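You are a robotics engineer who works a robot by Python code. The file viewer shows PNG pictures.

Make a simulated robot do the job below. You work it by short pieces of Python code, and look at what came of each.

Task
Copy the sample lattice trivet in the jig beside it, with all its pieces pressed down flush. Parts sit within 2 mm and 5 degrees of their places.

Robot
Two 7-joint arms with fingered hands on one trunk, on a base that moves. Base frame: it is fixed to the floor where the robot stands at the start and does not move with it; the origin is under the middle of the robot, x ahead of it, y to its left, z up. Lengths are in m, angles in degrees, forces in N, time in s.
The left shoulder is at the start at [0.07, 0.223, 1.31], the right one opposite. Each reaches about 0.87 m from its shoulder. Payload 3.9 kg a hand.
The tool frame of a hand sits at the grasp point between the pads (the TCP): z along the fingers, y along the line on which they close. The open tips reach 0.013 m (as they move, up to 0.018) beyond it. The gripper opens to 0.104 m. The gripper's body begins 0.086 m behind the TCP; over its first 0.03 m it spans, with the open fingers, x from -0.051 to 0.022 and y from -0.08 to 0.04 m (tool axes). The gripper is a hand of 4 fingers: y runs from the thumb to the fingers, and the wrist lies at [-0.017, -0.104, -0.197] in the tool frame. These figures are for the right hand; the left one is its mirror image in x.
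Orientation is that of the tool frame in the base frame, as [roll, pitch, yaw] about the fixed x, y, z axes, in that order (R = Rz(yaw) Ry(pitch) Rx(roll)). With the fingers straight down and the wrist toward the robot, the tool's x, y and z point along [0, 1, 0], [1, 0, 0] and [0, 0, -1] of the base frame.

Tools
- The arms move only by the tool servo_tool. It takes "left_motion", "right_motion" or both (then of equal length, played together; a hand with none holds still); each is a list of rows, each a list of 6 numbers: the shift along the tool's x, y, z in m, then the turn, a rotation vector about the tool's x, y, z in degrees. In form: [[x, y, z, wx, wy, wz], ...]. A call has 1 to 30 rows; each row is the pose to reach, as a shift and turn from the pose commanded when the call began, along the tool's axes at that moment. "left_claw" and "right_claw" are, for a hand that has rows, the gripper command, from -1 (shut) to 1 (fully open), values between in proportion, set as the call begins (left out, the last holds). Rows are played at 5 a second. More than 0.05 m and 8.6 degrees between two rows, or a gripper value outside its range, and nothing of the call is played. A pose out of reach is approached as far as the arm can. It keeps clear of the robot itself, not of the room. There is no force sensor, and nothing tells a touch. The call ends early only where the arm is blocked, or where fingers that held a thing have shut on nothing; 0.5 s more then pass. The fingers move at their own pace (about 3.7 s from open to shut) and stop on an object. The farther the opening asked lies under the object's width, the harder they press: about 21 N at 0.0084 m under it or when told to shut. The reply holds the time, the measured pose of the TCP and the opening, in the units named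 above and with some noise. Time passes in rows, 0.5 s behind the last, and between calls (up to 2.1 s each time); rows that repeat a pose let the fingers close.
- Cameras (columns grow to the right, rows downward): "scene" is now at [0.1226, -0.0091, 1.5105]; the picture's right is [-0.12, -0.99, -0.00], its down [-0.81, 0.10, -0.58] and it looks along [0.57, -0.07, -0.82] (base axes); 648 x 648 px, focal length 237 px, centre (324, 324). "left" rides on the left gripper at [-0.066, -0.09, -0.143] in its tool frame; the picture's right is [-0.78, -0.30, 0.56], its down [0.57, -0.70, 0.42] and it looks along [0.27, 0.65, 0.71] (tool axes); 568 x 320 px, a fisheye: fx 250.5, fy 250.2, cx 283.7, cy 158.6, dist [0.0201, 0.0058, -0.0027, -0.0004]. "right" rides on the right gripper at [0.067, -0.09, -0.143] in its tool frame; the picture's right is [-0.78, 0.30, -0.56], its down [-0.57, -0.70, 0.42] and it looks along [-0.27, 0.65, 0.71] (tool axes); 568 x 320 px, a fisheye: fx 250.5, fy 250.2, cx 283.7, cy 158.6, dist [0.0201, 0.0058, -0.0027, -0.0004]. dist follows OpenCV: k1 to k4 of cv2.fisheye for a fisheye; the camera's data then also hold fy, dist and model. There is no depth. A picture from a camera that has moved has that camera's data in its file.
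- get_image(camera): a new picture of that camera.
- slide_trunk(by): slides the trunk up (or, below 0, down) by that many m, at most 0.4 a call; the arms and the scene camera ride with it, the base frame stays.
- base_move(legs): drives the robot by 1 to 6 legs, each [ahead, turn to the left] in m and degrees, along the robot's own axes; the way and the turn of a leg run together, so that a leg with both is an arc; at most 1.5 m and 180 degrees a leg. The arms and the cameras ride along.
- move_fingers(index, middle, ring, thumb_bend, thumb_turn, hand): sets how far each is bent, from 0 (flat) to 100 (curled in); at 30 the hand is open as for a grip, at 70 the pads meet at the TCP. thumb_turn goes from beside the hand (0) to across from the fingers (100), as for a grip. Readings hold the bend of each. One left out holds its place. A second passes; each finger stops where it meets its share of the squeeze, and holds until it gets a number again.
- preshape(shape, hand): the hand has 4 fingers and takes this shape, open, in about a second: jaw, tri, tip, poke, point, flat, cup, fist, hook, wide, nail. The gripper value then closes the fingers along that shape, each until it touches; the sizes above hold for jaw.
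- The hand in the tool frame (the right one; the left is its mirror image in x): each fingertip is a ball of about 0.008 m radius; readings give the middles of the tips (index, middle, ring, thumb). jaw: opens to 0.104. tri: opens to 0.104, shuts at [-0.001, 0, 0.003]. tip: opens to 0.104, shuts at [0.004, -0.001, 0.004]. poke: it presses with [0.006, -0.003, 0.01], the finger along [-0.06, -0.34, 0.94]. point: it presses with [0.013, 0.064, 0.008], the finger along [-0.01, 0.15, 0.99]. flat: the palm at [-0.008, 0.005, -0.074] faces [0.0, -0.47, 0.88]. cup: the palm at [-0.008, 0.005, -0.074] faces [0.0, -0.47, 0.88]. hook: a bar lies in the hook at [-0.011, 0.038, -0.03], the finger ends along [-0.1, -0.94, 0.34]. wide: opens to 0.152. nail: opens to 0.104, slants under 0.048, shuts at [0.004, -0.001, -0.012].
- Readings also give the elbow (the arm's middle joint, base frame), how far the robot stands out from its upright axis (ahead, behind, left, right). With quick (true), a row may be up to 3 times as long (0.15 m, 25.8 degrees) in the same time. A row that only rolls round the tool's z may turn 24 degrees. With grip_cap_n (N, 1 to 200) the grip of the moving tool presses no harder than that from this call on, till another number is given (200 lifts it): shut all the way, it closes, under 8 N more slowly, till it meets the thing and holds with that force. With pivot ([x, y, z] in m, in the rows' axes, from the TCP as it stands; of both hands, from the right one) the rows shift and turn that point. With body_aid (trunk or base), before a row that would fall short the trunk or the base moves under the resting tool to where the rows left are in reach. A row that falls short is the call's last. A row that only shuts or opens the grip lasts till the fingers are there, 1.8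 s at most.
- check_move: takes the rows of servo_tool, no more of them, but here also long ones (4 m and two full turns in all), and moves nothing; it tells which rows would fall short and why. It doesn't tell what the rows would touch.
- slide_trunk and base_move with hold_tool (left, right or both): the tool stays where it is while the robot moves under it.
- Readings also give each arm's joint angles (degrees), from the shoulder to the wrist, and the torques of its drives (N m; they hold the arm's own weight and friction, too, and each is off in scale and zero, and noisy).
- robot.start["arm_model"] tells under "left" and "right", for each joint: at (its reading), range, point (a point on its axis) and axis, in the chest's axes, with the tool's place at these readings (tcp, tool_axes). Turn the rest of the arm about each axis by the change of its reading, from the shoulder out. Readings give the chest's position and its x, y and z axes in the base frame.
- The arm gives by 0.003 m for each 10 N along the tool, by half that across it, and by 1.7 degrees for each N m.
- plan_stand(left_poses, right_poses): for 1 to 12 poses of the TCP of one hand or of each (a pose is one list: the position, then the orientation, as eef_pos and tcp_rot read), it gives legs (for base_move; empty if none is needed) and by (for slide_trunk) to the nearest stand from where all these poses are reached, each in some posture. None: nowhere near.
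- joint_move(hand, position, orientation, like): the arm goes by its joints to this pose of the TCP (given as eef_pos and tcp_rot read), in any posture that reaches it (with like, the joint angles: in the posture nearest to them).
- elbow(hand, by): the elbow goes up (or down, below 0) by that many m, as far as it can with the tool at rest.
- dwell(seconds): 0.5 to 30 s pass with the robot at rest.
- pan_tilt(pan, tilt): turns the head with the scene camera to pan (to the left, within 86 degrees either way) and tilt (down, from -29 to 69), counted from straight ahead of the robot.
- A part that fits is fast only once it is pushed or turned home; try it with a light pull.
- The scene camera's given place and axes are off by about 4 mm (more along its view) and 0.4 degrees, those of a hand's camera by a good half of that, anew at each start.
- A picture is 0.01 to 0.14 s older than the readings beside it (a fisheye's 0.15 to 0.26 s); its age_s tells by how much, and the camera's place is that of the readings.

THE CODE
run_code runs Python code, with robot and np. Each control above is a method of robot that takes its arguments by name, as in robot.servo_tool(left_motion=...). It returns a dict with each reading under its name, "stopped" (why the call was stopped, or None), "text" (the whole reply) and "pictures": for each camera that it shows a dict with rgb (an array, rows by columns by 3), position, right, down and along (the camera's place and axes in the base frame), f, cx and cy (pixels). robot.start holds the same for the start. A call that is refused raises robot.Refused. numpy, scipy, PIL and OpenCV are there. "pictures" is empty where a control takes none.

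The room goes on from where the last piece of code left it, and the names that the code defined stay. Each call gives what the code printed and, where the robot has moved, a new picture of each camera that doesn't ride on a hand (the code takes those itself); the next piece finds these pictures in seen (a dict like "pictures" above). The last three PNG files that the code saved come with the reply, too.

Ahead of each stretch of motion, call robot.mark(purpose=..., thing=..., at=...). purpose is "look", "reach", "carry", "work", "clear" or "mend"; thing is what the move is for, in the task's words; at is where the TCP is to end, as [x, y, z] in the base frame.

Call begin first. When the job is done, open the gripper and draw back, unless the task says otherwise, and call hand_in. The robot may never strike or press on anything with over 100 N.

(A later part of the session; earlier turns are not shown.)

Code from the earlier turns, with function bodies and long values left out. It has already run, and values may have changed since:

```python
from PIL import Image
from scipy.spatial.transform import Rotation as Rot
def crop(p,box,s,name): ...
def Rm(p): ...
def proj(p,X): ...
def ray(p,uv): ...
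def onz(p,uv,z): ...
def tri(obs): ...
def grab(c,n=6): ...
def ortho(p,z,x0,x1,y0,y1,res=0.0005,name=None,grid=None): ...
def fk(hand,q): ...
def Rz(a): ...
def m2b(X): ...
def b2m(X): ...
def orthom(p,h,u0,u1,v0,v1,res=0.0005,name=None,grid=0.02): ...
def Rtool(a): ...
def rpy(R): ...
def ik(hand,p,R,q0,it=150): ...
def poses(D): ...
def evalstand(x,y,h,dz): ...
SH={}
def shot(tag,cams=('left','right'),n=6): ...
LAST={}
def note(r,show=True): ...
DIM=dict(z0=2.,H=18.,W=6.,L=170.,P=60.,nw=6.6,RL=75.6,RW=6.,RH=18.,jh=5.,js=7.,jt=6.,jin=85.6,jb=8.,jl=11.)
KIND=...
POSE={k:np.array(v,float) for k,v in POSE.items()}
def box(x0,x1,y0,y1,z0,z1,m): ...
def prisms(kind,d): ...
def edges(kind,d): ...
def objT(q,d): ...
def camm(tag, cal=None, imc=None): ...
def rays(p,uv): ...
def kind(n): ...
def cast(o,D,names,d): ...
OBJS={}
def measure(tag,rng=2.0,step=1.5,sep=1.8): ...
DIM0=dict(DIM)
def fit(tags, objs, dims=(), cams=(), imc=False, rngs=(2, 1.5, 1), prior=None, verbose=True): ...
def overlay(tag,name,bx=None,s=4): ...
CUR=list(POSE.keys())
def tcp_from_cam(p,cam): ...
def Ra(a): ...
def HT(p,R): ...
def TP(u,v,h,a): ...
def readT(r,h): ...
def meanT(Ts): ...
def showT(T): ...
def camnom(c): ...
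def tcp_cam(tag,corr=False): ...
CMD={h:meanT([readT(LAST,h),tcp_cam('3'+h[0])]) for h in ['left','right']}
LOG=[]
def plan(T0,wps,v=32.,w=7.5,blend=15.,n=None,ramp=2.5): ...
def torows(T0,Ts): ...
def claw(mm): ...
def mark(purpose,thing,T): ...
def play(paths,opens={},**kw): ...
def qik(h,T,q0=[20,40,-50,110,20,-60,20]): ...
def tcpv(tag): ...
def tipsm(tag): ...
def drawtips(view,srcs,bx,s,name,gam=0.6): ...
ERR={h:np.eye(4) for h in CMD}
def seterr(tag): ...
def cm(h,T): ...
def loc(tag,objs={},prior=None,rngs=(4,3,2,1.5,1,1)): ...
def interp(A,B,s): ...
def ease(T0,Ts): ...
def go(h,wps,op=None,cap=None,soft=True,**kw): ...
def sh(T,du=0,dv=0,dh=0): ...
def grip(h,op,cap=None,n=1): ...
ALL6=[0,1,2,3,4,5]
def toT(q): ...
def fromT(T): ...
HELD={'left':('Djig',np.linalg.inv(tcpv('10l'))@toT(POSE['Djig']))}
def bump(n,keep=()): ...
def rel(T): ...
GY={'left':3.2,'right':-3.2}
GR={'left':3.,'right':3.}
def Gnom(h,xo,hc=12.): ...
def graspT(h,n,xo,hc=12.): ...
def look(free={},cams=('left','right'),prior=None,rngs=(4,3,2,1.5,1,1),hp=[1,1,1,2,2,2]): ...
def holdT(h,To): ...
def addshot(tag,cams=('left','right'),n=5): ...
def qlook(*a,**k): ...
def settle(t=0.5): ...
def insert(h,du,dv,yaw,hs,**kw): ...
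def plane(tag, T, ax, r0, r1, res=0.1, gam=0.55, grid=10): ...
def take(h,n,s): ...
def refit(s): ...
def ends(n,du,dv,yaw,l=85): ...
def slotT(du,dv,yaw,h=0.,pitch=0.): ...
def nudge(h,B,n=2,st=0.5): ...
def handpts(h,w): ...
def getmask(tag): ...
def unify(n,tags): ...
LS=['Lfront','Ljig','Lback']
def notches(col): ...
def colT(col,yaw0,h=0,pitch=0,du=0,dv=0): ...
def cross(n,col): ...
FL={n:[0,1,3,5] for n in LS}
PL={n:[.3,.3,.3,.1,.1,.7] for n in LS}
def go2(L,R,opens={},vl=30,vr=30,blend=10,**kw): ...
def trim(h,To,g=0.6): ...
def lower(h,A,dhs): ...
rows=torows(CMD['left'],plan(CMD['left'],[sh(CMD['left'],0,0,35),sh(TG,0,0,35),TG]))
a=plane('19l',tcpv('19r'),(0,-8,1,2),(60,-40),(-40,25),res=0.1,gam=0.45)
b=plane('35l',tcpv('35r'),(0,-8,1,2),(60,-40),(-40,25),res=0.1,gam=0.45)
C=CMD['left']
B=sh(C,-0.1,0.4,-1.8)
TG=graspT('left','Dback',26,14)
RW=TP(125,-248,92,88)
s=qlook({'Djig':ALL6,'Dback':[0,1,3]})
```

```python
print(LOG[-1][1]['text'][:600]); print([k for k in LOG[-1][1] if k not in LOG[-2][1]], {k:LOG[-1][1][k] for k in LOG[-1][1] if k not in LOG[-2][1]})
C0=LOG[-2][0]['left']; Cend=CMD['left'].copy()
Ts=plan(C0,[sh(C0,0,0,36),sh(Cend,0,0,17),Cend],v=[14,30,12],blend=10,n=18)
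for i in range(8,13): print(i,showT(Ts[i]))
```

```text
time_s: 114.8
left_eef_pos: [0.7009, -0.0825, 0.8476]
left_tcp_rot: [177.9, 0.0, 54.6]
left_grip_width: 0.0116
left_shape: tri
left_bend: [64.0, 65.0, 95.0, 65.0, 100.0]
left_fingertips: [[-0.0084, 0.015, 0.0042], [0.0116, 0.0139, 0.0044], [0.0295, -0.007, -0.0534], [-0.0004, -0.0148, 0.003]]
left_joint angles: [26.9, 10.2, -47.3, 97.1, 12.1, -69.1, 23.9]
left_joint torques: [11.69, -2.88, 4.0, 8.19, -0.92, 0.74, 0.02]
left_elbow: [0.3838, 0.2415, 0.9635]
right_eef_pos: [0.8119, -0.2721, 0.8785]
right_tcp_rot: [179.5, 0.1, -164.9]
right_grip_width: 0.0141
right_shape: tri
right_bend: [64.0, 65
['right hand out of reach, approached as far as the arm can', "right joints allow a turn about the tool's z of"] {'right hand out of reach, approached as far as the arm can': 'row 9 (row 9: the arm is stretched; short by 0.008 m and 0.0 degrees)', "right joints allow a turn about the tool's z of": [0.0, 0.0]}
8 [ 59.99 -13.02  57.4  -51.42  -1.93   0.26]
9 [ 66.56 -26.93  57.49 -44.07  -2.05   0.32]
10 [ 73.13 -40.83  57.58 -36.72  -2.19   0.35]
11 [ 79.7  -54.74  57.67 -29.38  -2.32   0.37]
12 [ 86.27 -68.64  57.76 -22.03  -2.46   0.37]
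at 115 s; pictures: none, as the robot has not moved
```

```python
CMD['left']=Ts[8].copy()
A=tcpv('59r'); CMD['right']=sh(A,1.0,1.2,1.0)
SH['59l']['cmd']=CMD['left'].copy(); SH['59r']['cmd']=CMD['right'].copy(); seterr('59l'); seterr('59r')
POSE['Djig'][[2,4,5]]=0
_play=play
def play(paths,opens={},**kw):
    global PATHS; PATHS=paths
    r=_play(paths,opens,**kw)
    ex={k:r[k] for k in r if k not in robot.start and k!='pictures'}
    if ex: print('EXTRA',ex)
    if any('reach' in k for k in ex): raise RuntimeError('short')
    return r
ERR['left'][:3,3]=[-0.2,-0.6,-0.7]
Ts=ease(CMD['left'],plan(CMD['left'],[cm('left',sh(TG,-2,0,35)),cm('left',sh(TG,-2,0,20))],v=[30,12],blend=10))
txt=robot.check_move(left_motion=torows(CMD['left'],Ts))['text']; print(txt)
assert txt.startswith('every row')
play({'left':Ts}); settle()
s=qlook({'Dback':[0,1,3]}); print(LAST['left_fingertips'],LAST['left_elbow'])
overlay(s+'l','a.png',s=3.6);drawtips(s+'r',[s+'l'],(170,20,370,220),5.5,'b.png')
```

```text
59l actual [ 60.5  -13.44  56.78 -51.63  -2.2   -0.07] cmd [ 59.99 -13.02  57.4  -51.42  -1.93   0.26] err [ 0.51 -0.41 -0.61]
59r actual [ 113.72 -226.68   86.98   88.81   -0.42   -0.19] cmd [ 114.72 -225.48   87.98   88.81   -0.42   -0.19] err [-1.  -1.2 -1. ]
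every row is in reach
left fingertips at the last pose, as now bent (base frame): [[0.784, -0.165, 0.83], [0.778, -0.146, 0.83], [0.751, -0.134, 0.887], [0.753, -0.164, 0.829]]
t 117.7 rows 11 stopped None
left cmd [ 102.82 -105.01   41.89   -3.14   -3.07    0.53] read [ 101.45 -105.29   41.2    -3.13   -3.      0.6 ] w 0.0116 q [57.7, -6.1, -69.1, 54.8, 11.4, -78.7, 89.8]
EXTRA {"left joints allow a turn about the tool's z of": [110.0, -10.0]}
60 t 118.2 
   left tcp [ 102.52 -103.8    42.11   -3.07   -2.94    0.5 ] err [-0.3   1.22  0.22] w 0.0116 
   right tcp [ 113.84 -226.75   87.06   88.81   -0.45   -0.16] err [-0.88 -1.27 -0.91] w 0.0141 
   Dback [105.15 -79.37   0.    88.79   0.     0.  ] 
[[-0.0084, 0.015, 0.0042], [0.0116, 0.0139, 0.0044], [0.0295, -0.007, -0.0534], [-0.0004, -0.0148, 0.003]] [0.4672, 0.124, 1.0575]
at 118 s; pictures: scene, a.png, b.png
```

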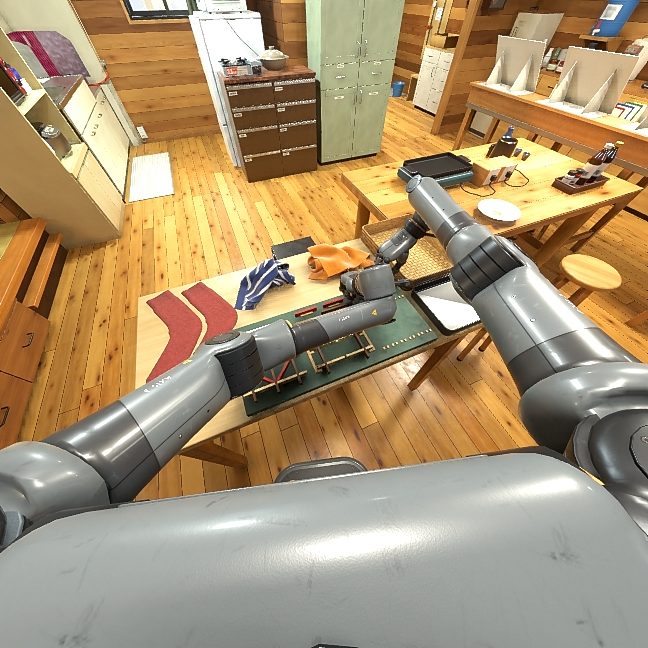

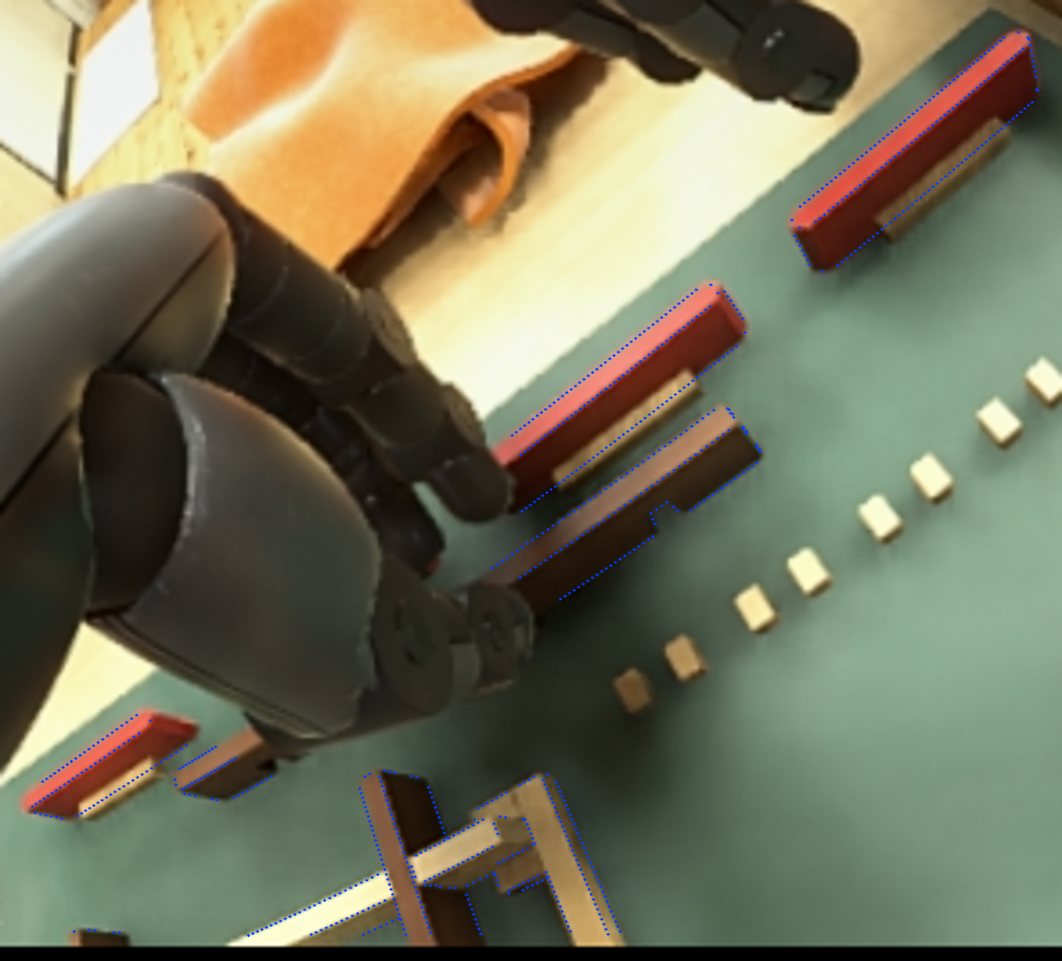

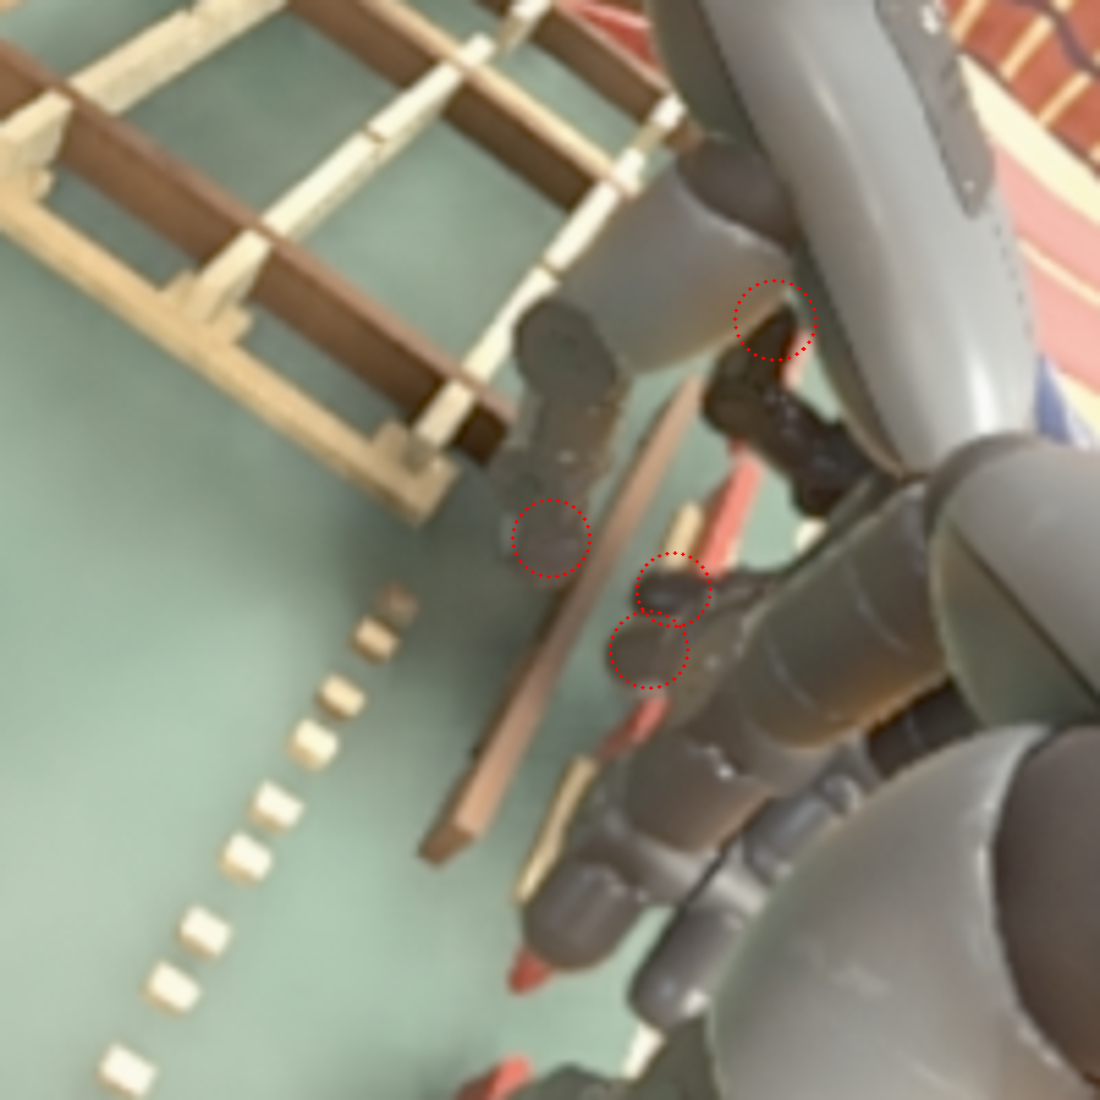

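```python
go('left',[cm('left',sh(TG,-2.1,0.3,5))],v=7); settle()
FR={'Dback':[0,1,3,5],'r3':[0,3,5]}
s=qlook(FR)
drawtips(s+'l',[s+'l'],(200,100,400,300),5,'a.png',0.5);drawtips(s+'r',[s+'l'],(220,70,340,200),8,'b.png',0.5)
```

```text
t 119.9 rows 6 stopped None
left cmd [ 102.82 -106.53   25.97   -3.42   -3.13    0.14] read [ 102.71 -106.69   26.2    -3.69   -3.     -0.1 ] w 0.0116 q [63.2, -3.6, -79.8, 54.6, 21.9, -74.8, 96.4]
EXTRA {"left joints allow a turn about the tool's z of": [80.0, -10.0]}
61 t 120.4 
   left tcp [ 102.4  -105.85   25.75   -3.49   -3.06    0.14] err [-0.42  0.68 -0.22] w 0.0116 
   right tcp [ 113.87 -226.91   86.94   88.83   -0.47   -0.14] err [-0.85 -1.43 -1.03] w 0.0141 
   Dback [105.24 -79.18   0.    88.77   0.    -0.09] 
   r3 [ 131.52 -141.8     0.     90.15    0.     -0.29]
at 120 s; pictures: scene, a.png, b.png
```

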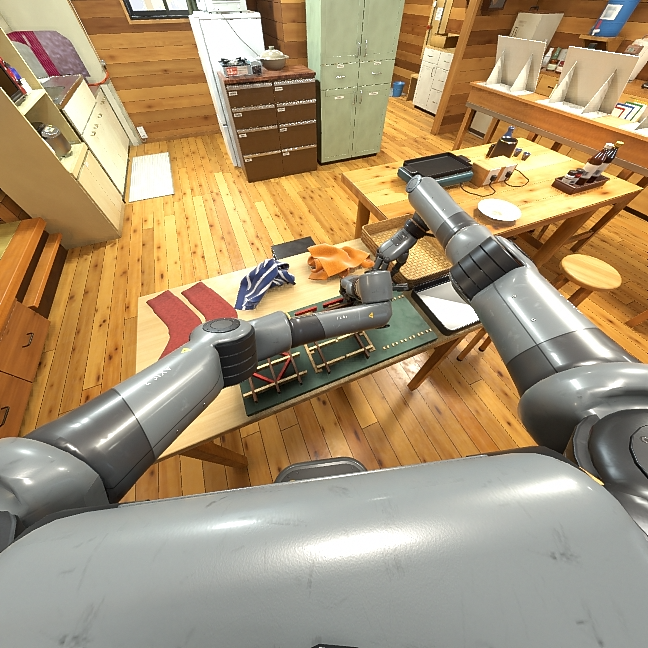

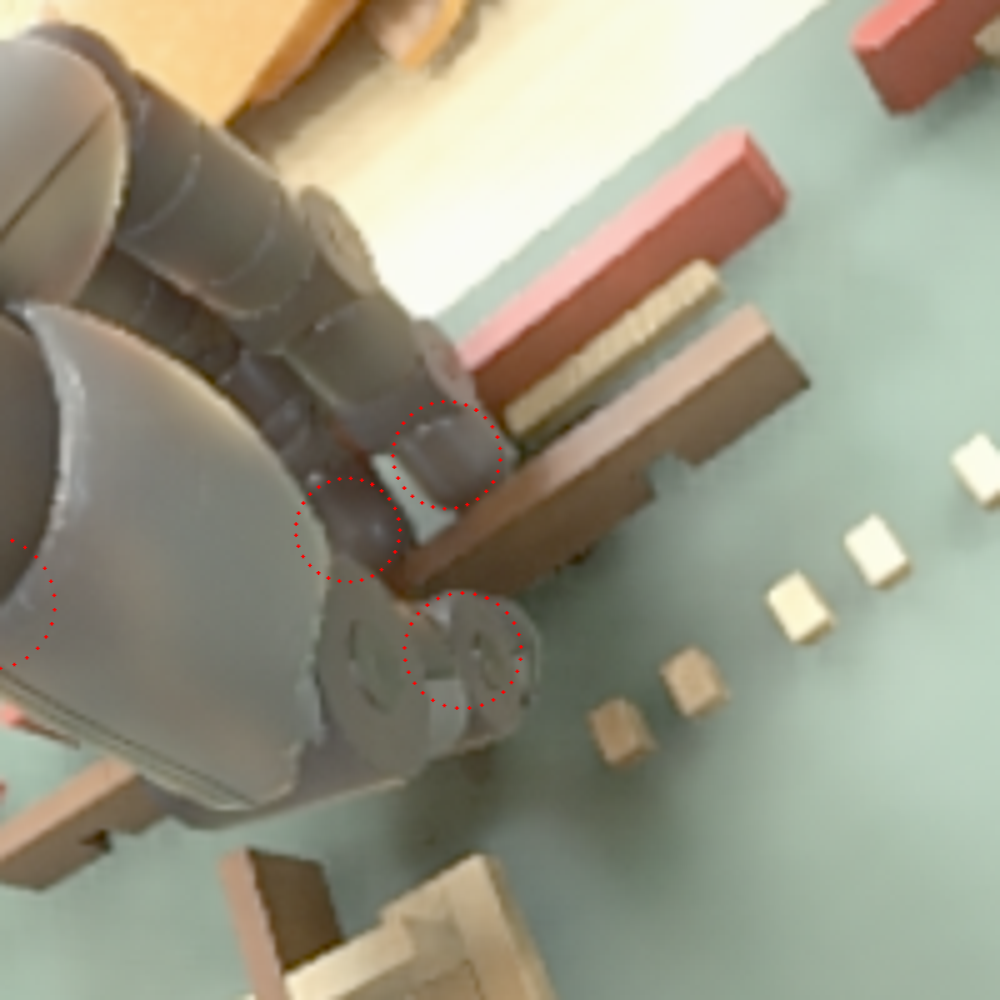

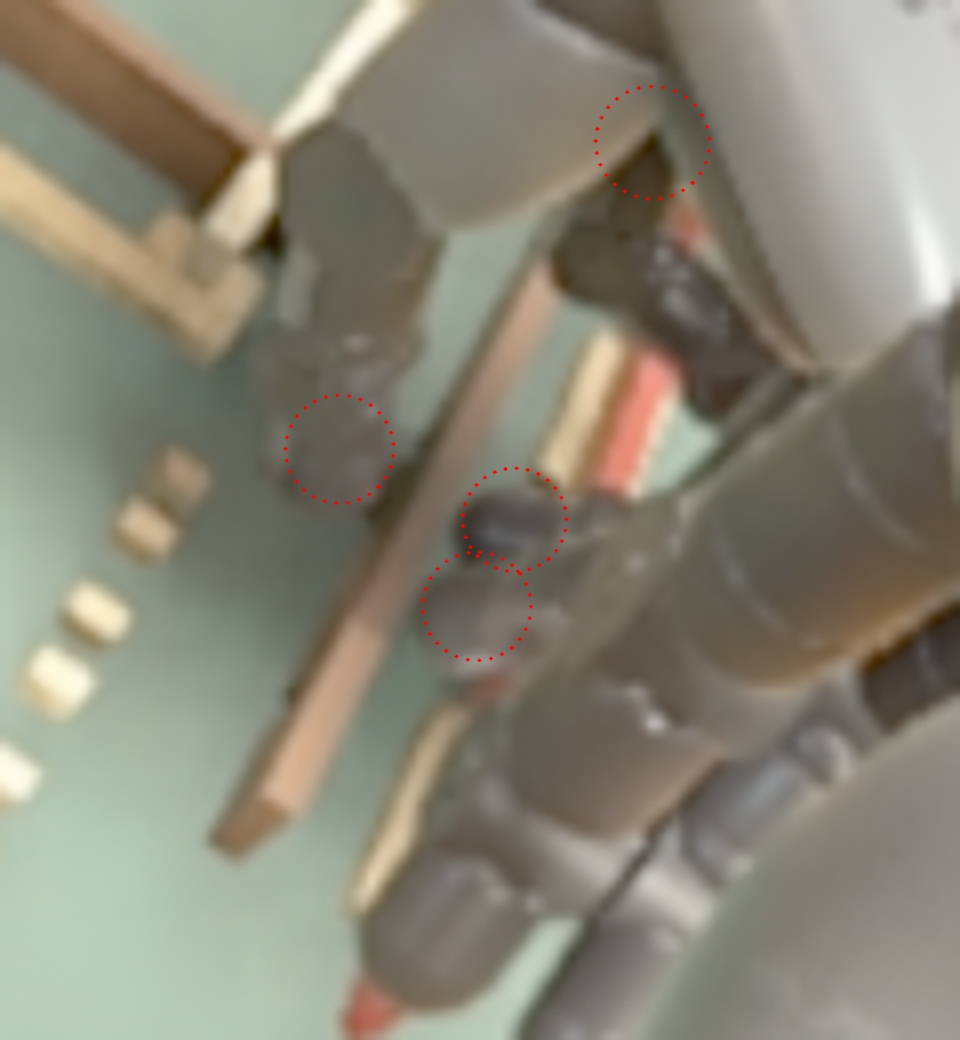

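```python
C=CMD['left']
play({'left':[sh(C,-0.1,0.2,-2),sh(C,-0.2,0.3,-3.7),sh(C,-0.2,0.3,-4.1)]})
s=qlook(FR)
if abs(POSE['r3'][5])<8 and abs(POSE['Dback'][5])<6:
    C=CMD['left']
    r=play({'left':[sh(C,0.5),sh(C,1.3),sh(C,2.0)]},{'left':0},grip_cap_n=5); settle(); print(LAST['left_bend'],LAST['left_fingertips'])
    s=qlook({'Dback':ALL6,'r3':[0,3,5]})
    take('left','Dback',s)
overlay(s+'l','a.png',s=3.6)
```

```text
t 121.2 rows 3 stopped None
left cmd [ 102.62 -106.23   21.87   -3.42   -3.13    0.14] read [ 102.11 -105.89   21.7    -3.61   -3.      0.1 ] w 0.0116 q [66.2, -2.8, -85.0, 54.9, 26.9, -73.4, 99.6]
EXTRA {"left joints allow a turn about the tool's z of": [70.0, -10.0]}
62 t 121.2 
   left tcp [ 101.26 -105.99   21.22   -3.48   -3.07    0.09] err [-1.36  0.24 -0.64] w 0.0116 
   right tcp [ 113.68 -227.37   86.86   88.78   -0.5    -0.17] err [-1.04 -1.89 -1.12] w 0.0141 
   Dback [105.22 -79.16   0.    88.78   0.    -0.13] 
   r3 [ 131.9  -141.8     0.     89.63    0.      2.96] 
t 123.3 rows 3 stopped None
left cmd [ 104.62 -106.23   21.87   -3.42   -3.13    0.14] read [ 103.15 -108.07   20.9    -3.51   -3.      0.2 ] w 0.003 q [69.4, -2.1, -89.5, 55.4, 31.9, -71.9, 102.1]
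EXTRA {"left joints allow a turn about the tool's z of": [70.0, -10.0]}
[70.0, 70.0, 100.0, 68.0, 100.0] [[-0.0072, 0.0081, 0.0036], [0.0118, 0.0084, 0.0039], [0.0302, -0.0054, -0.063], [-0.0002, -0.0113, 0.0033]]
63 t 123.8 
   left tcp [ 103.67 -106.06   21.25   -3.52   -3.07    0.14] err [-0.95  0.17 -0.61] w 0.003 
   right tcp [ 113.81 -226.65   87.08   88.83   -0.44   -0.18] err [-0.91 -1.17 -0.89] w 0.0141 
   Dback [103.64 -78.81   0.26  88.8    0.03  -1.91] 
   r3 [ 131.42 -141.8     0.     88.68    0.     -0.12] 
held [ 27.16   2.63 -17.26   2.32   0.04   1.17]
at 124 s; pictures: scene, a.png
```

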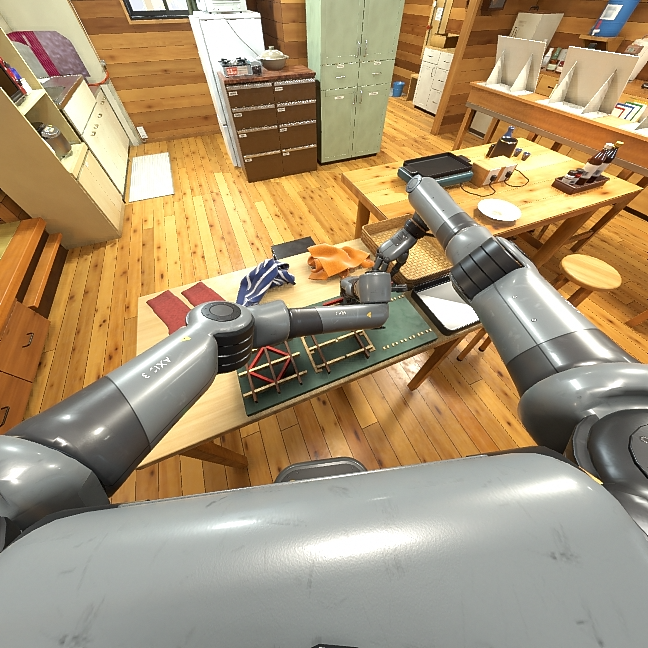

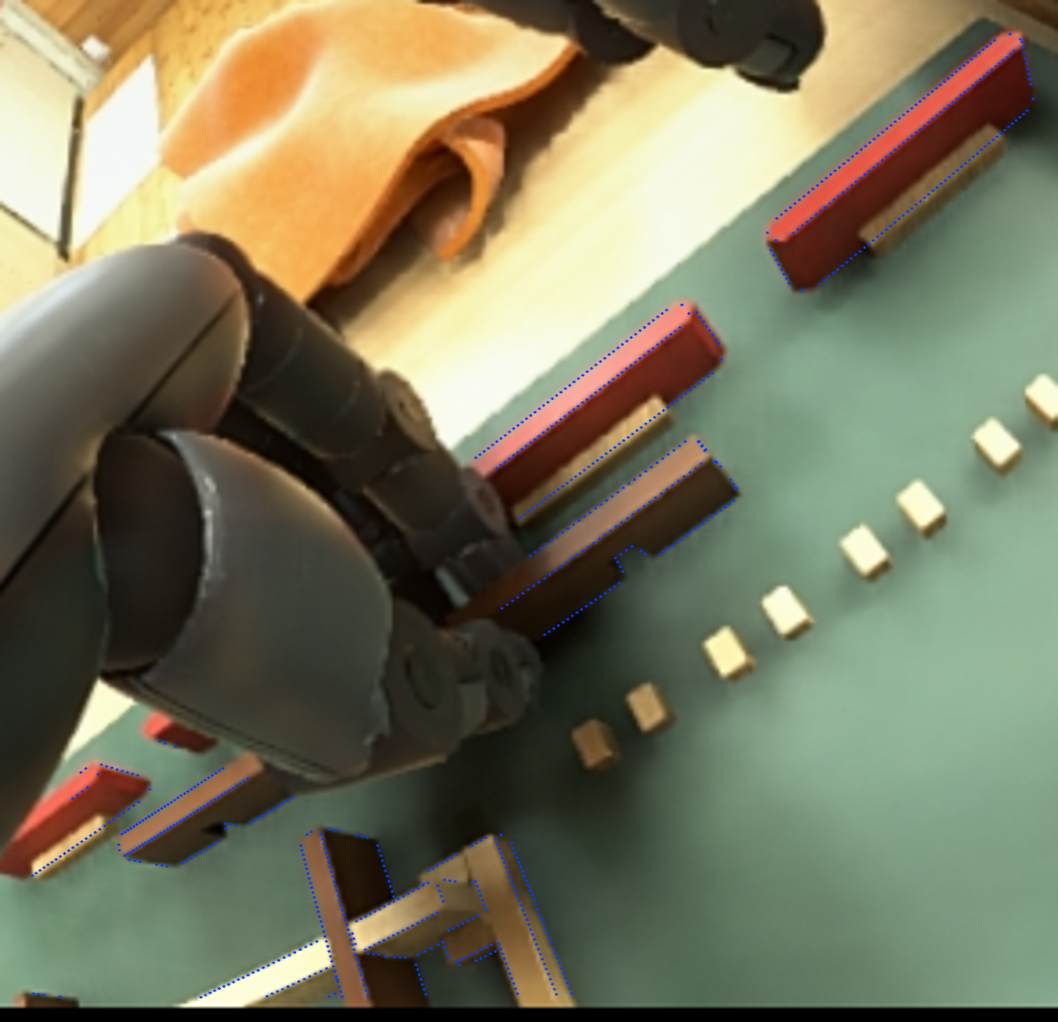

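```python
ERR['left']=HT([-0.7,-1.1,-0.8],Rot.from_euler('z',-0.15,degrees=True).as_matrix())
Tt=holdT('left',colT(0,0,0,0.6)); print(showT(Tt))
mark('carry','last dark strip into the middle row of notches',Tt)
Ts=ease(CMD['left'],plan(CMD['left'],[sh(CMD['left'],-3,0,40),sh(Tt,0,0,40),sh(Tt,0,0,26)],v=[13,28,10],blend=12))
txt=robot.check_move(left_motion=torows(CMD['left'],Ts))['text']; assert txt.startswith('every row'),txt
play({'left':Ts}); settle()
s=qlook({**FL,'Djig':ALL6},prior=PL); cross('Dback',0); cross('Djig',1)
overlay(s+'l','a.png',s=3.6);overlay(s+'r','b.png',s=3.6)
```

```text
[-30.51   2.91  22.03 -92.41  -1.19  -0.51]
t 128.0 rows 20 stopped None
left cmd [-30.51   2.91  48.03 -92.41  -1.19  -0.51] read [-30.66   3.8   48.3  -92.59  -1.2   -0.6 ] w 0.0031 q [82.8, 39.7, -108.3, 110.2, 50.2, -20.1, 36.2]
EXTRA {"left joints allow a turn about the tool's z of": [10.0, -150.0]}
64 t 128.5 
   left tcp [-30.49   2.01  47.48 -92.61  -1.29  -0.65] err [ 0.02 -0.9  -0.55] w 0.0031 
       Dback [-3.82  2.73 26.42 -1.22  1.1   0.37] rel [ 26.81   2.32 -17.03   1.41   0.42   1.64] 
   right tcp [ 113.68 -226.79   87.33   88.74   -0.36   -0.23] err [-1.04 -1.31 -0.65] w 0.0141 
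   Lfront [-64.     2.86   0.    90.01   0.     0.18] 
   Ljig [-3.95  2.75  0.   89.93  0.   -0.19] 
   Lback [56.1   2.66  0.   89.92  0.   -0.05] 
   Djig [-4.18 62.59  1.39  0.16 -0.65  0.24] 
  crossings near..far (du,dv,h): [ 0.27  1.12 27.57] [ 0.24 -0.05 26.42] [ 0.15 -1.24 25.26] roll 0.37
  crossings near..far (du,dv,h): [-0.24 -0.46  0.71] [-0.33 -0.17  1.39] [-0.41  0.09  2.07] roll 0.24
at 128 s; pictures: scene, a.png, b.png
```

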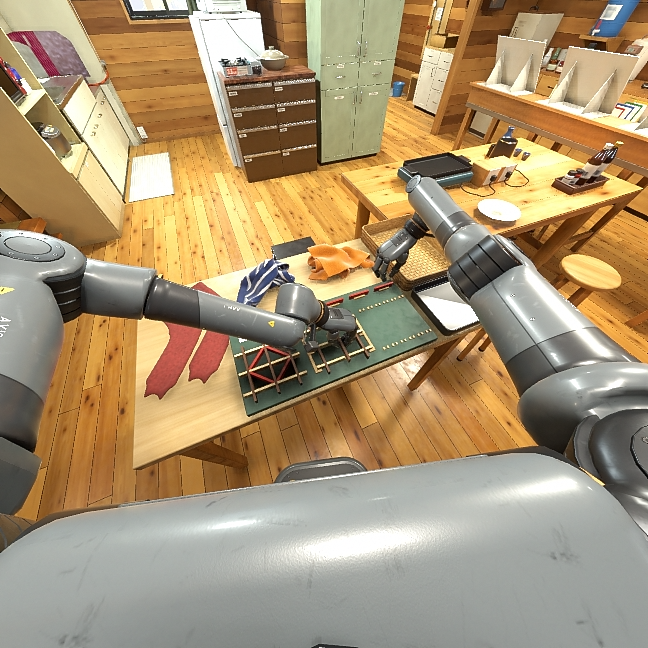

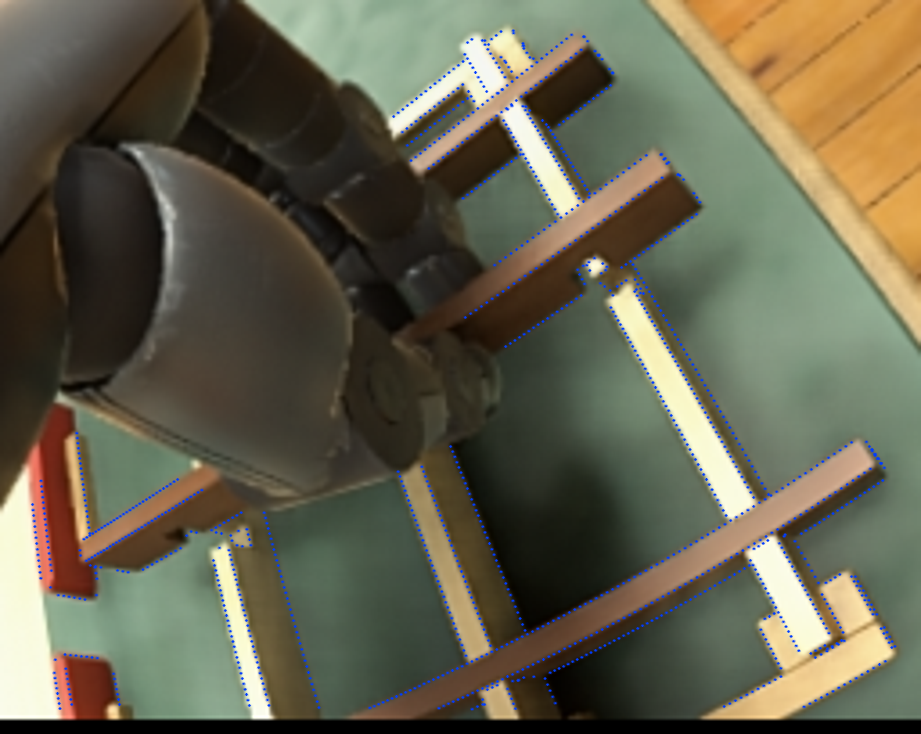

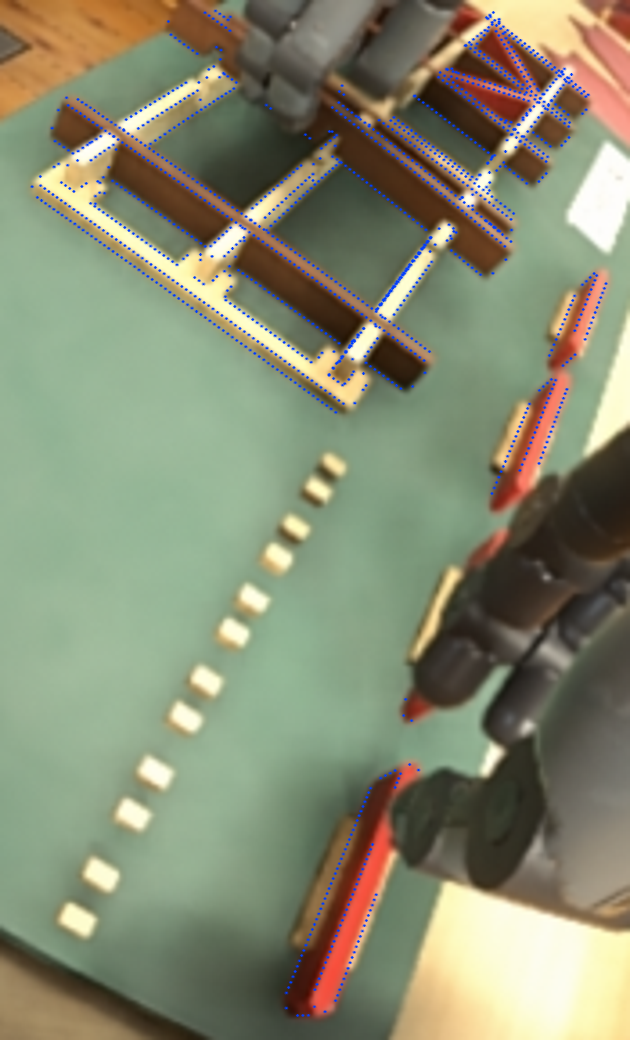

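```python
POSE['Djig']=np.array([-4.1,62.65,0,-0.1,0,0])
fit(['64l','64r'],{'Djig':[0,1,3],'Dback':ALL6,**{n:[0,1,3] for n in LS},'Drack':[0,1,3]},imc=3,rngs=(1.5,1,1),prior={n:[.3,.3,.3,.2,.1,.7] for n in LS+['Drack']})
take('left','Dback','64'); seterr('64l'); cross('Dback',0)
nudge('left',holdT('left',colT(0,0,20.8,1.0)),3)
s=qlook(FL,prior=PL); cross('Dback',0)
```

```text
{'64l': (1013, 0.1), '64r': (1004, 0.11)}
Djig [-4.02 62.27  0.    0.02  0.    0.  ] sd [0.82 0.15 0.14]
Dback [-3.77  2.75 26.43 -1.25  1.13  0.38] sd [0.17 0.16 0.15 0.11 0.14 0.44]
Lfront [-63.97   2.61   0.    90.     0.     0.18] sd [0.1  0.17 0.06]
Ljig [-3.9   2.6   0.   89.92  0.   -0.19] sd [0.11 0.22 0.11]
Lback [56.15  2.66  0.   89.86  0.   -0.05] sd [0.11 0.22 0.11]
Drack [ -4.05 -57.21   0.01 180.15   0.    -0.17] sd [0.17 0.13 0.12]
held [ 26.82   2.33 -17.03   1.39   0.45   1.66]
64l actual [-30.46   2.04  47.49 -92.62  -1.29  -0.65] cmd [-30.51   2.91  48.03 -92.41  -1.19  -0.51] err [ 0.05 -0.87 -0.54]
  crossings near..far (du,dv,h): [ 0.28  1.42 27.61] [ 0.25  0.12 26.43] [ 0.14 -1.24 25.25] roll 0.38
t 129.3 rows 3 stopped None
left cmd [-30.74   2.3   42.35 -91.13  -1.56  -0.37] read [-30.59   2.22  42.3  -91.49  -1.2   -0.5 ] w 0.0031 q [80.4, 39.6, -107.0, 109.8, 47.1, -21.7, 38.0]
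EXTRA {"left joints allow a turn about the tool's z of": [10.0, -150.0]}
65 t 129.8 
   left tcp [-30.64   1.34  42.26 -91.4   -1.34  -0.38] err [ 0.1  -0.96 -0.08] w 0.0031 
       Dback [-3.88  2.59 21.3  -0.05  0.9   0.32] rel [ 26.84   2.31 -17.05   1.37   0.48   1.65] 
   right tcp [ 113.85 -226.75   87.04   88.75   -0.41   -0.17] err [-0.87 -1.28 -0.94] w 0.0141 
   Lfront [-63.97   2.5    0.    90.     0.     0.16] 
   Ljig [-3.9   2.51  0.   89.92  0.    0.  ] 
   Lback [56.22  2.65  0.   89.85  0.   -0.19] 
  crossings near..far (du,dv,h): [ 0.14  0.12 22.24] [ 0.09  0.06 21.3 ] [-0.   -0.13 20.36] roll 0.32
at 130 s; pictures: scene
```

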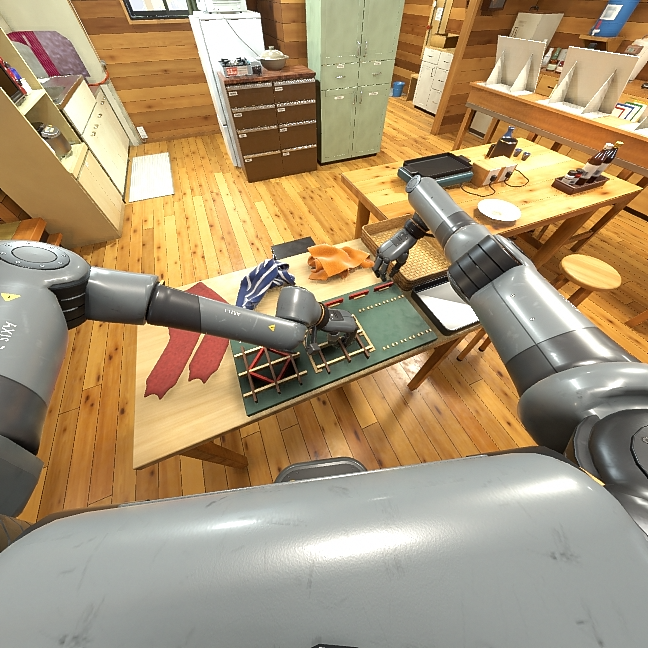

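```python
lower('left',CMD['left'],[1,2.4,3.8,5.2,6.2])
s=qlook(FL,prior=PL); cross('Dback',0)
```

```text
t 131.0 rows 5 stopped None
left cmd [-30.74   2.3   36.15 -91.13  -1.56  -0.37] read [-31.25   2.1   36.6  -91.39  -1.3   -0.5 ] w 0.0031 q [79.4, 39.2, -106.9, 109.1, 46.3, -21.6, 37.9]
EXTRA {"left joints allow a turn about the tool's z of": [10.0, -120.0]}
66 t 131.5 
   left tcp [-31.38   1.44  36.26 -91.42  -1.35  -0.4 ] err [-0.64 -0.85  0.12] w 0.0031 
       Dback [-4.61  2.75 15.35 -0.07  0.91  0.42] rel [ 26.84   2.38 -16.99   1.38   0.48   1.76] 
   right tcp [ 113.82 -226.74   87.14   88.75   -0.4    -0.18] err [-0.9  -1.26 -0.84] w 0.0141 
   Lfront [-63.93   2.47   0.    89.99   0.     0.18] 
   Ljig [-3.94  2.47  0.   89.93  0.    0.08] 
   Lback [56.23  2.65  0.   89.85  0.   -0.32] 
  crossings near..far (du,dv,h): [-0.63  0.32 16.31] [-0.61  0.25 15.35] [-0.73 -0.   14.4 ] roll 0.42
at 132 s; pictures: scene
```

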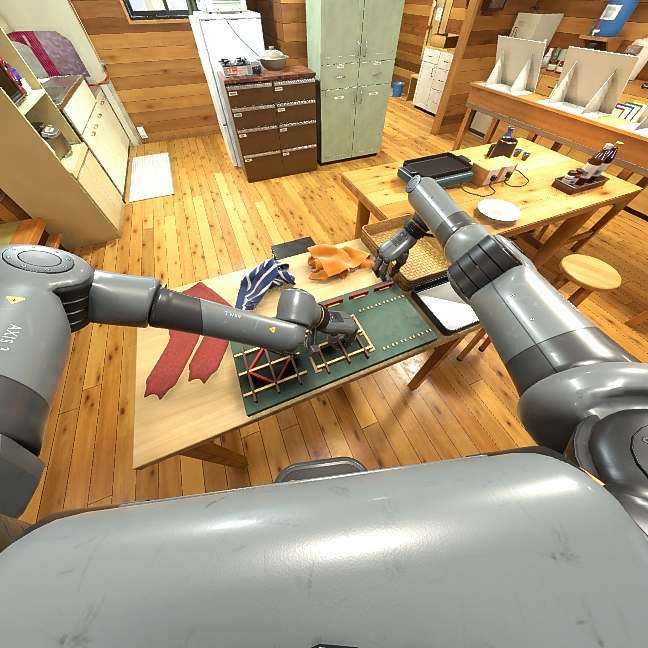

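```python
nudge('left',sh(CMD['left'],0.6,-0.1,-4.3),3)
s=qlook(FL,prior=PL); cross('Dback',0)
```

```text
t 132.5 rows 3 stopped None
left cmd [-30.14   2.2   31.85 -91.13  -1.56  -0.37] read [-31.53   1.87  32.3  -91.29  -1.3   -0.5 ] w 0.0031 q [78.8, 38.8, -106.9, 108.5, 45.9, -21.5, 37.8]
EXTRA {"left joints allow a turn about the tool's z of": [10.0, -120.0]}
67 t 133.0 
   left tcp [-30.61   1.27  31.66 -91.41  -1.37  -0.4 ] err [-0.47 -0.92 -0.19] w 0.0031 
       Dback [-3.83  2.52 10.66 -0.1   0.92  0.43] rel [ 26.86   2.32 -17.08   1.34   0.49   1.78] 
   right tcp [ 113.84 -226.72   87.02   88.75   -0.41   -0.17] err [-0.88 -1.24 -0.96] w 0.0141 
   Lfront [-63.91   2.43   0.    89.98   0.     0.16] 
   Ljig [-3.96  2.42  0.   89.93  0.    0.22] 
   Lback [56.26  2.63  0.   89.85  0.   -0.43] 
  crossings near..far (du,dv,h): [ 0.13  0.16 11.63] [ 0.16  0.06 10.66] [ 0.04 -0.24  9.69] roll 0.43
at 133 s; pictures: scene
```

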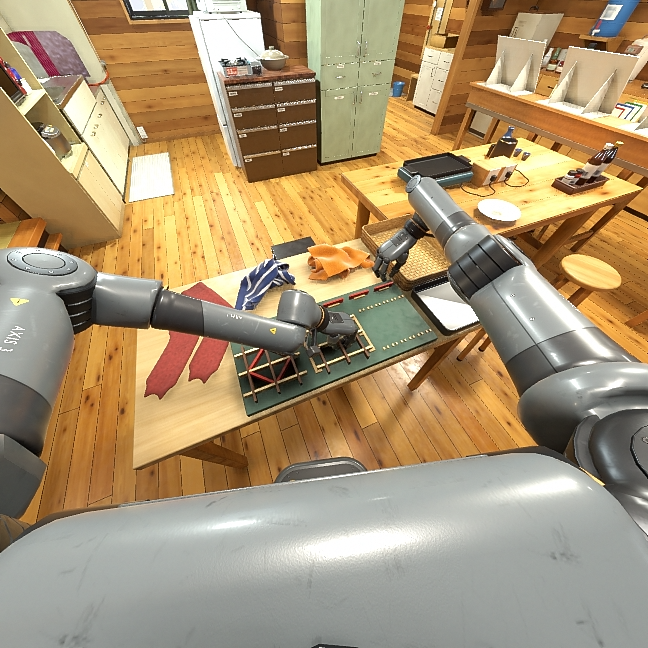

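```python
mark('work','last dark strip, pressed into the middle row of notches',sh(CMD['left'],0,0,-11))
lower('left',CMD['left'],[1,2.3,3.7,4.8])
s=qlook(FL,prior=PL); cross('Dback',0)
if POSE['Dback'][2]+abs(POSE['Dback'][4])*1.05<7.8:
    nudge('left',holdT('left',colT(0,0,-1.3,0.2)),4)
    s=qlook(FL,prior=PL); cross('Dback',0)
```

```text
t 134.0 rows 4 stopped None
left cmd [-30.14   2.2   27.05 -91.13  -1.56  -0.37] read [-31.     0.47  27.6  -91.29  -1.3   -0.4 ] w 0.0031 q [78.1, 38.4, -106.9, 107.8, 45.5, -21.3, 37.7]
EXTRA {"left joints allow a turn about the tool's z of": [10.0, -120.0]}
68 t 134.5 
   left tcp [-30.33   0.95  27.09 -91.43  -1.35  -0.4 ] err [-0.18 -1.24  0.04] w 0.0031 
       Dback [-3.63  2.34  6.    0.05  1.13  0.54] rel [ 26.78   2.46 -17.17   1.5    0.69   1.87] 
   right tcp [ 113.84 -226.67   87.05   88.76   -0.4    -0.17] err [-0.88 -1.19 -0.93] w 0.0141 
   Lfront [-63.9    2.44   0.    89.98   0.     0.15] 
   Ljig [-3.98  2.41  0.   89.92  0.    0.36] 
   Lback [56.3   2.59  0.   89.84  0.   -0.51] 
  crossings near..far (du,dv,h): [ 0.35 -0.18  7.18] [ 0.39 -0.11  6.  ] [ 0.23 -0.24  4.82] roll 0.54
t 135.4 rows 4 stopped None
left cmd [-30.67   2.48  19.32 -91.13  -2.08   0.57] read [-32.92   1.03  18.4  -91.42  -2.1    0.5 ] w 0.0036 q [75.1, 38.5, -105.6, 107.3, 41.3, -22.0, 38.4]
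EXTRA {"left joints allow a turn about the tool's z of": [130.0, -120.0]}
69 t 135.9 
   left tcp [-31.53   1.15  20.17 -91.45  -2.08   0.51] err [-0.86 -1.32  0.85] w 0.0036 
       Dback [-4.28  2.23 -0.08  0.   -0.02 -0.05] rel [ 27.06   2.36 -16.73   1.45   0.44   2.04] 
   right tcp [ 113.78 -226.88   87.15   88.73   -0.41   -0.19] err [-0.94 -1.4  -0.82] w 0.0141 
   Lfront [-64.09   2.41   0.    90.01   0.    -0.04] 
   Ljig [-4.18  2.39  0.   89.93  0.    0.14] 
   Lback [56.08  2.57  0.   89.88  0.   -0.83] 
  crossings near..far (du,dv,h): [-0.19 -0.18 -0.09] [-0.13 -0.16 -0.08] [-0.24 -0.34 -0.06] roll -0.05
at 136 s; pictures: scene
```

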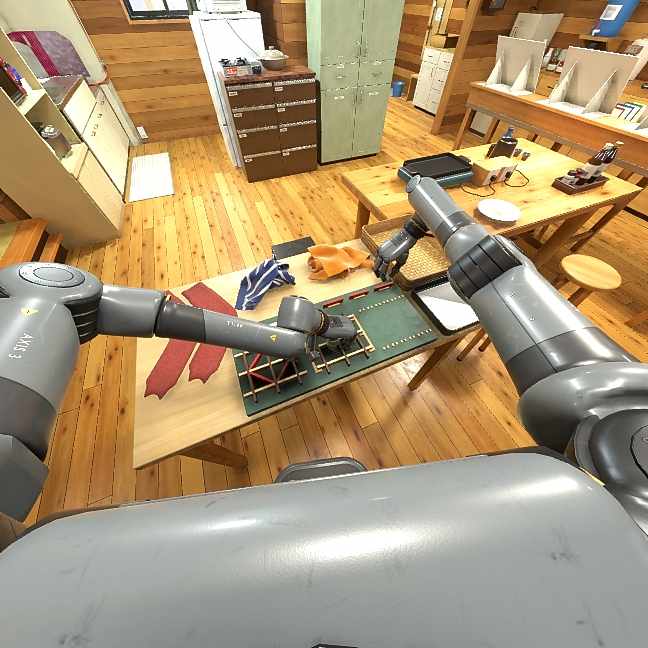

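```python
def edges_rail(): pass
_pr=prisms
def prisms(kind,d):
    if kind=='rail': return [box(-d['rl']/2,d['rl']/2,g*d['ri'] if g>0 else -d['ro'],d['ro'] if g>0 else -d['ri'],0,d['rh'],4) for g in (-1,1)]
    return _pr(kind,d)
for k,v in dict(rl=40.,ri=3.6,ro=7.6,rh=6.).items(): DIM[k]=v; DIM0[k]=v
for i,v in enumerate([47.9,-47.1,-142.1,-237.1]):
    n='h%d'%(i+1); KIND[n]='rail'; POSE[n]=np.array([131.1,v,0,90,0,0.]); CUR.append(n)
    for t in OBJS: OBJS[t].append(n)
TR=['3l','3r','5l','12r','16r','31r','32r','34r','41r','59l','59r','60l']
names=sorted({n for t in TR for n in OBJS[t] if n[0] in 'rh'})
fit(TR,{n:([0,1,3] if n[0]=='r' else [0,1]) for n in names},dims=['rl','ri','ro','rh','RL','RW','RH'],imc=3,rngs=(2,1.5,1,1))
overlay('60l','a.png',bx=(260,0,460,180),s=6)
crop(SH['31r'],(80,0,290,190),6,'b.png')
```

```text
{'3l': (2470, 0.11), '3r': (1645, 0.09), '5l': (1160, 0.1), '12r': (1340, 0.09), '16r': (1994, 0.1), '31r': (1872, 0.07), '32r': (1873, 0.09), '34r': (2162, 0.1), '41r': (1682, 0.09), '59l': (1739, 0.13), '59r': (1199, 0.1), '60l': (906, 0.1)}
{'rl': (39.79, 0.28), 'ri': (3.1, 1.95), 'ro': (8.29, 1.95), 'rh': (5.4, 0.13), 'RL': (75.2, 0.11), 'RW': (6.09, 0.05), 'RH': (17.76, 0.05)}
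h1 [130.44  47.92   0.    90.     0.     0.  ] sd [1.96 0.3 ]
h2 [130.54 -47.26   0.    90.     0.     0.  ] sd [1.96 0.39]
h3 [ 130.61 -142.1     0.     90.      0.      0.  ] sd [1.96 0.18]
h4 [ 130.72 -237.18    0.     90.      0.      0.  ] sd [1.96 0.59]
r1 [130.94  47.83   0.    90.18   0.     0.  ] sd [0.08 0.1  0.14]
r2 [131.05 -47.07   0.    90.02   0.     0.  ] sd [0.07 0.09 0.13]
r3@141 [ 131.15 -141.99    0.     89.98    0.      0.  ] sd [0.07 0.1  0.13]
r4 [ 130.79 -237.07    0.     90.03    0.      0.  ] sd [0.1  0.18 0.16]
at 136 s; pictures: a.png, b.png
```

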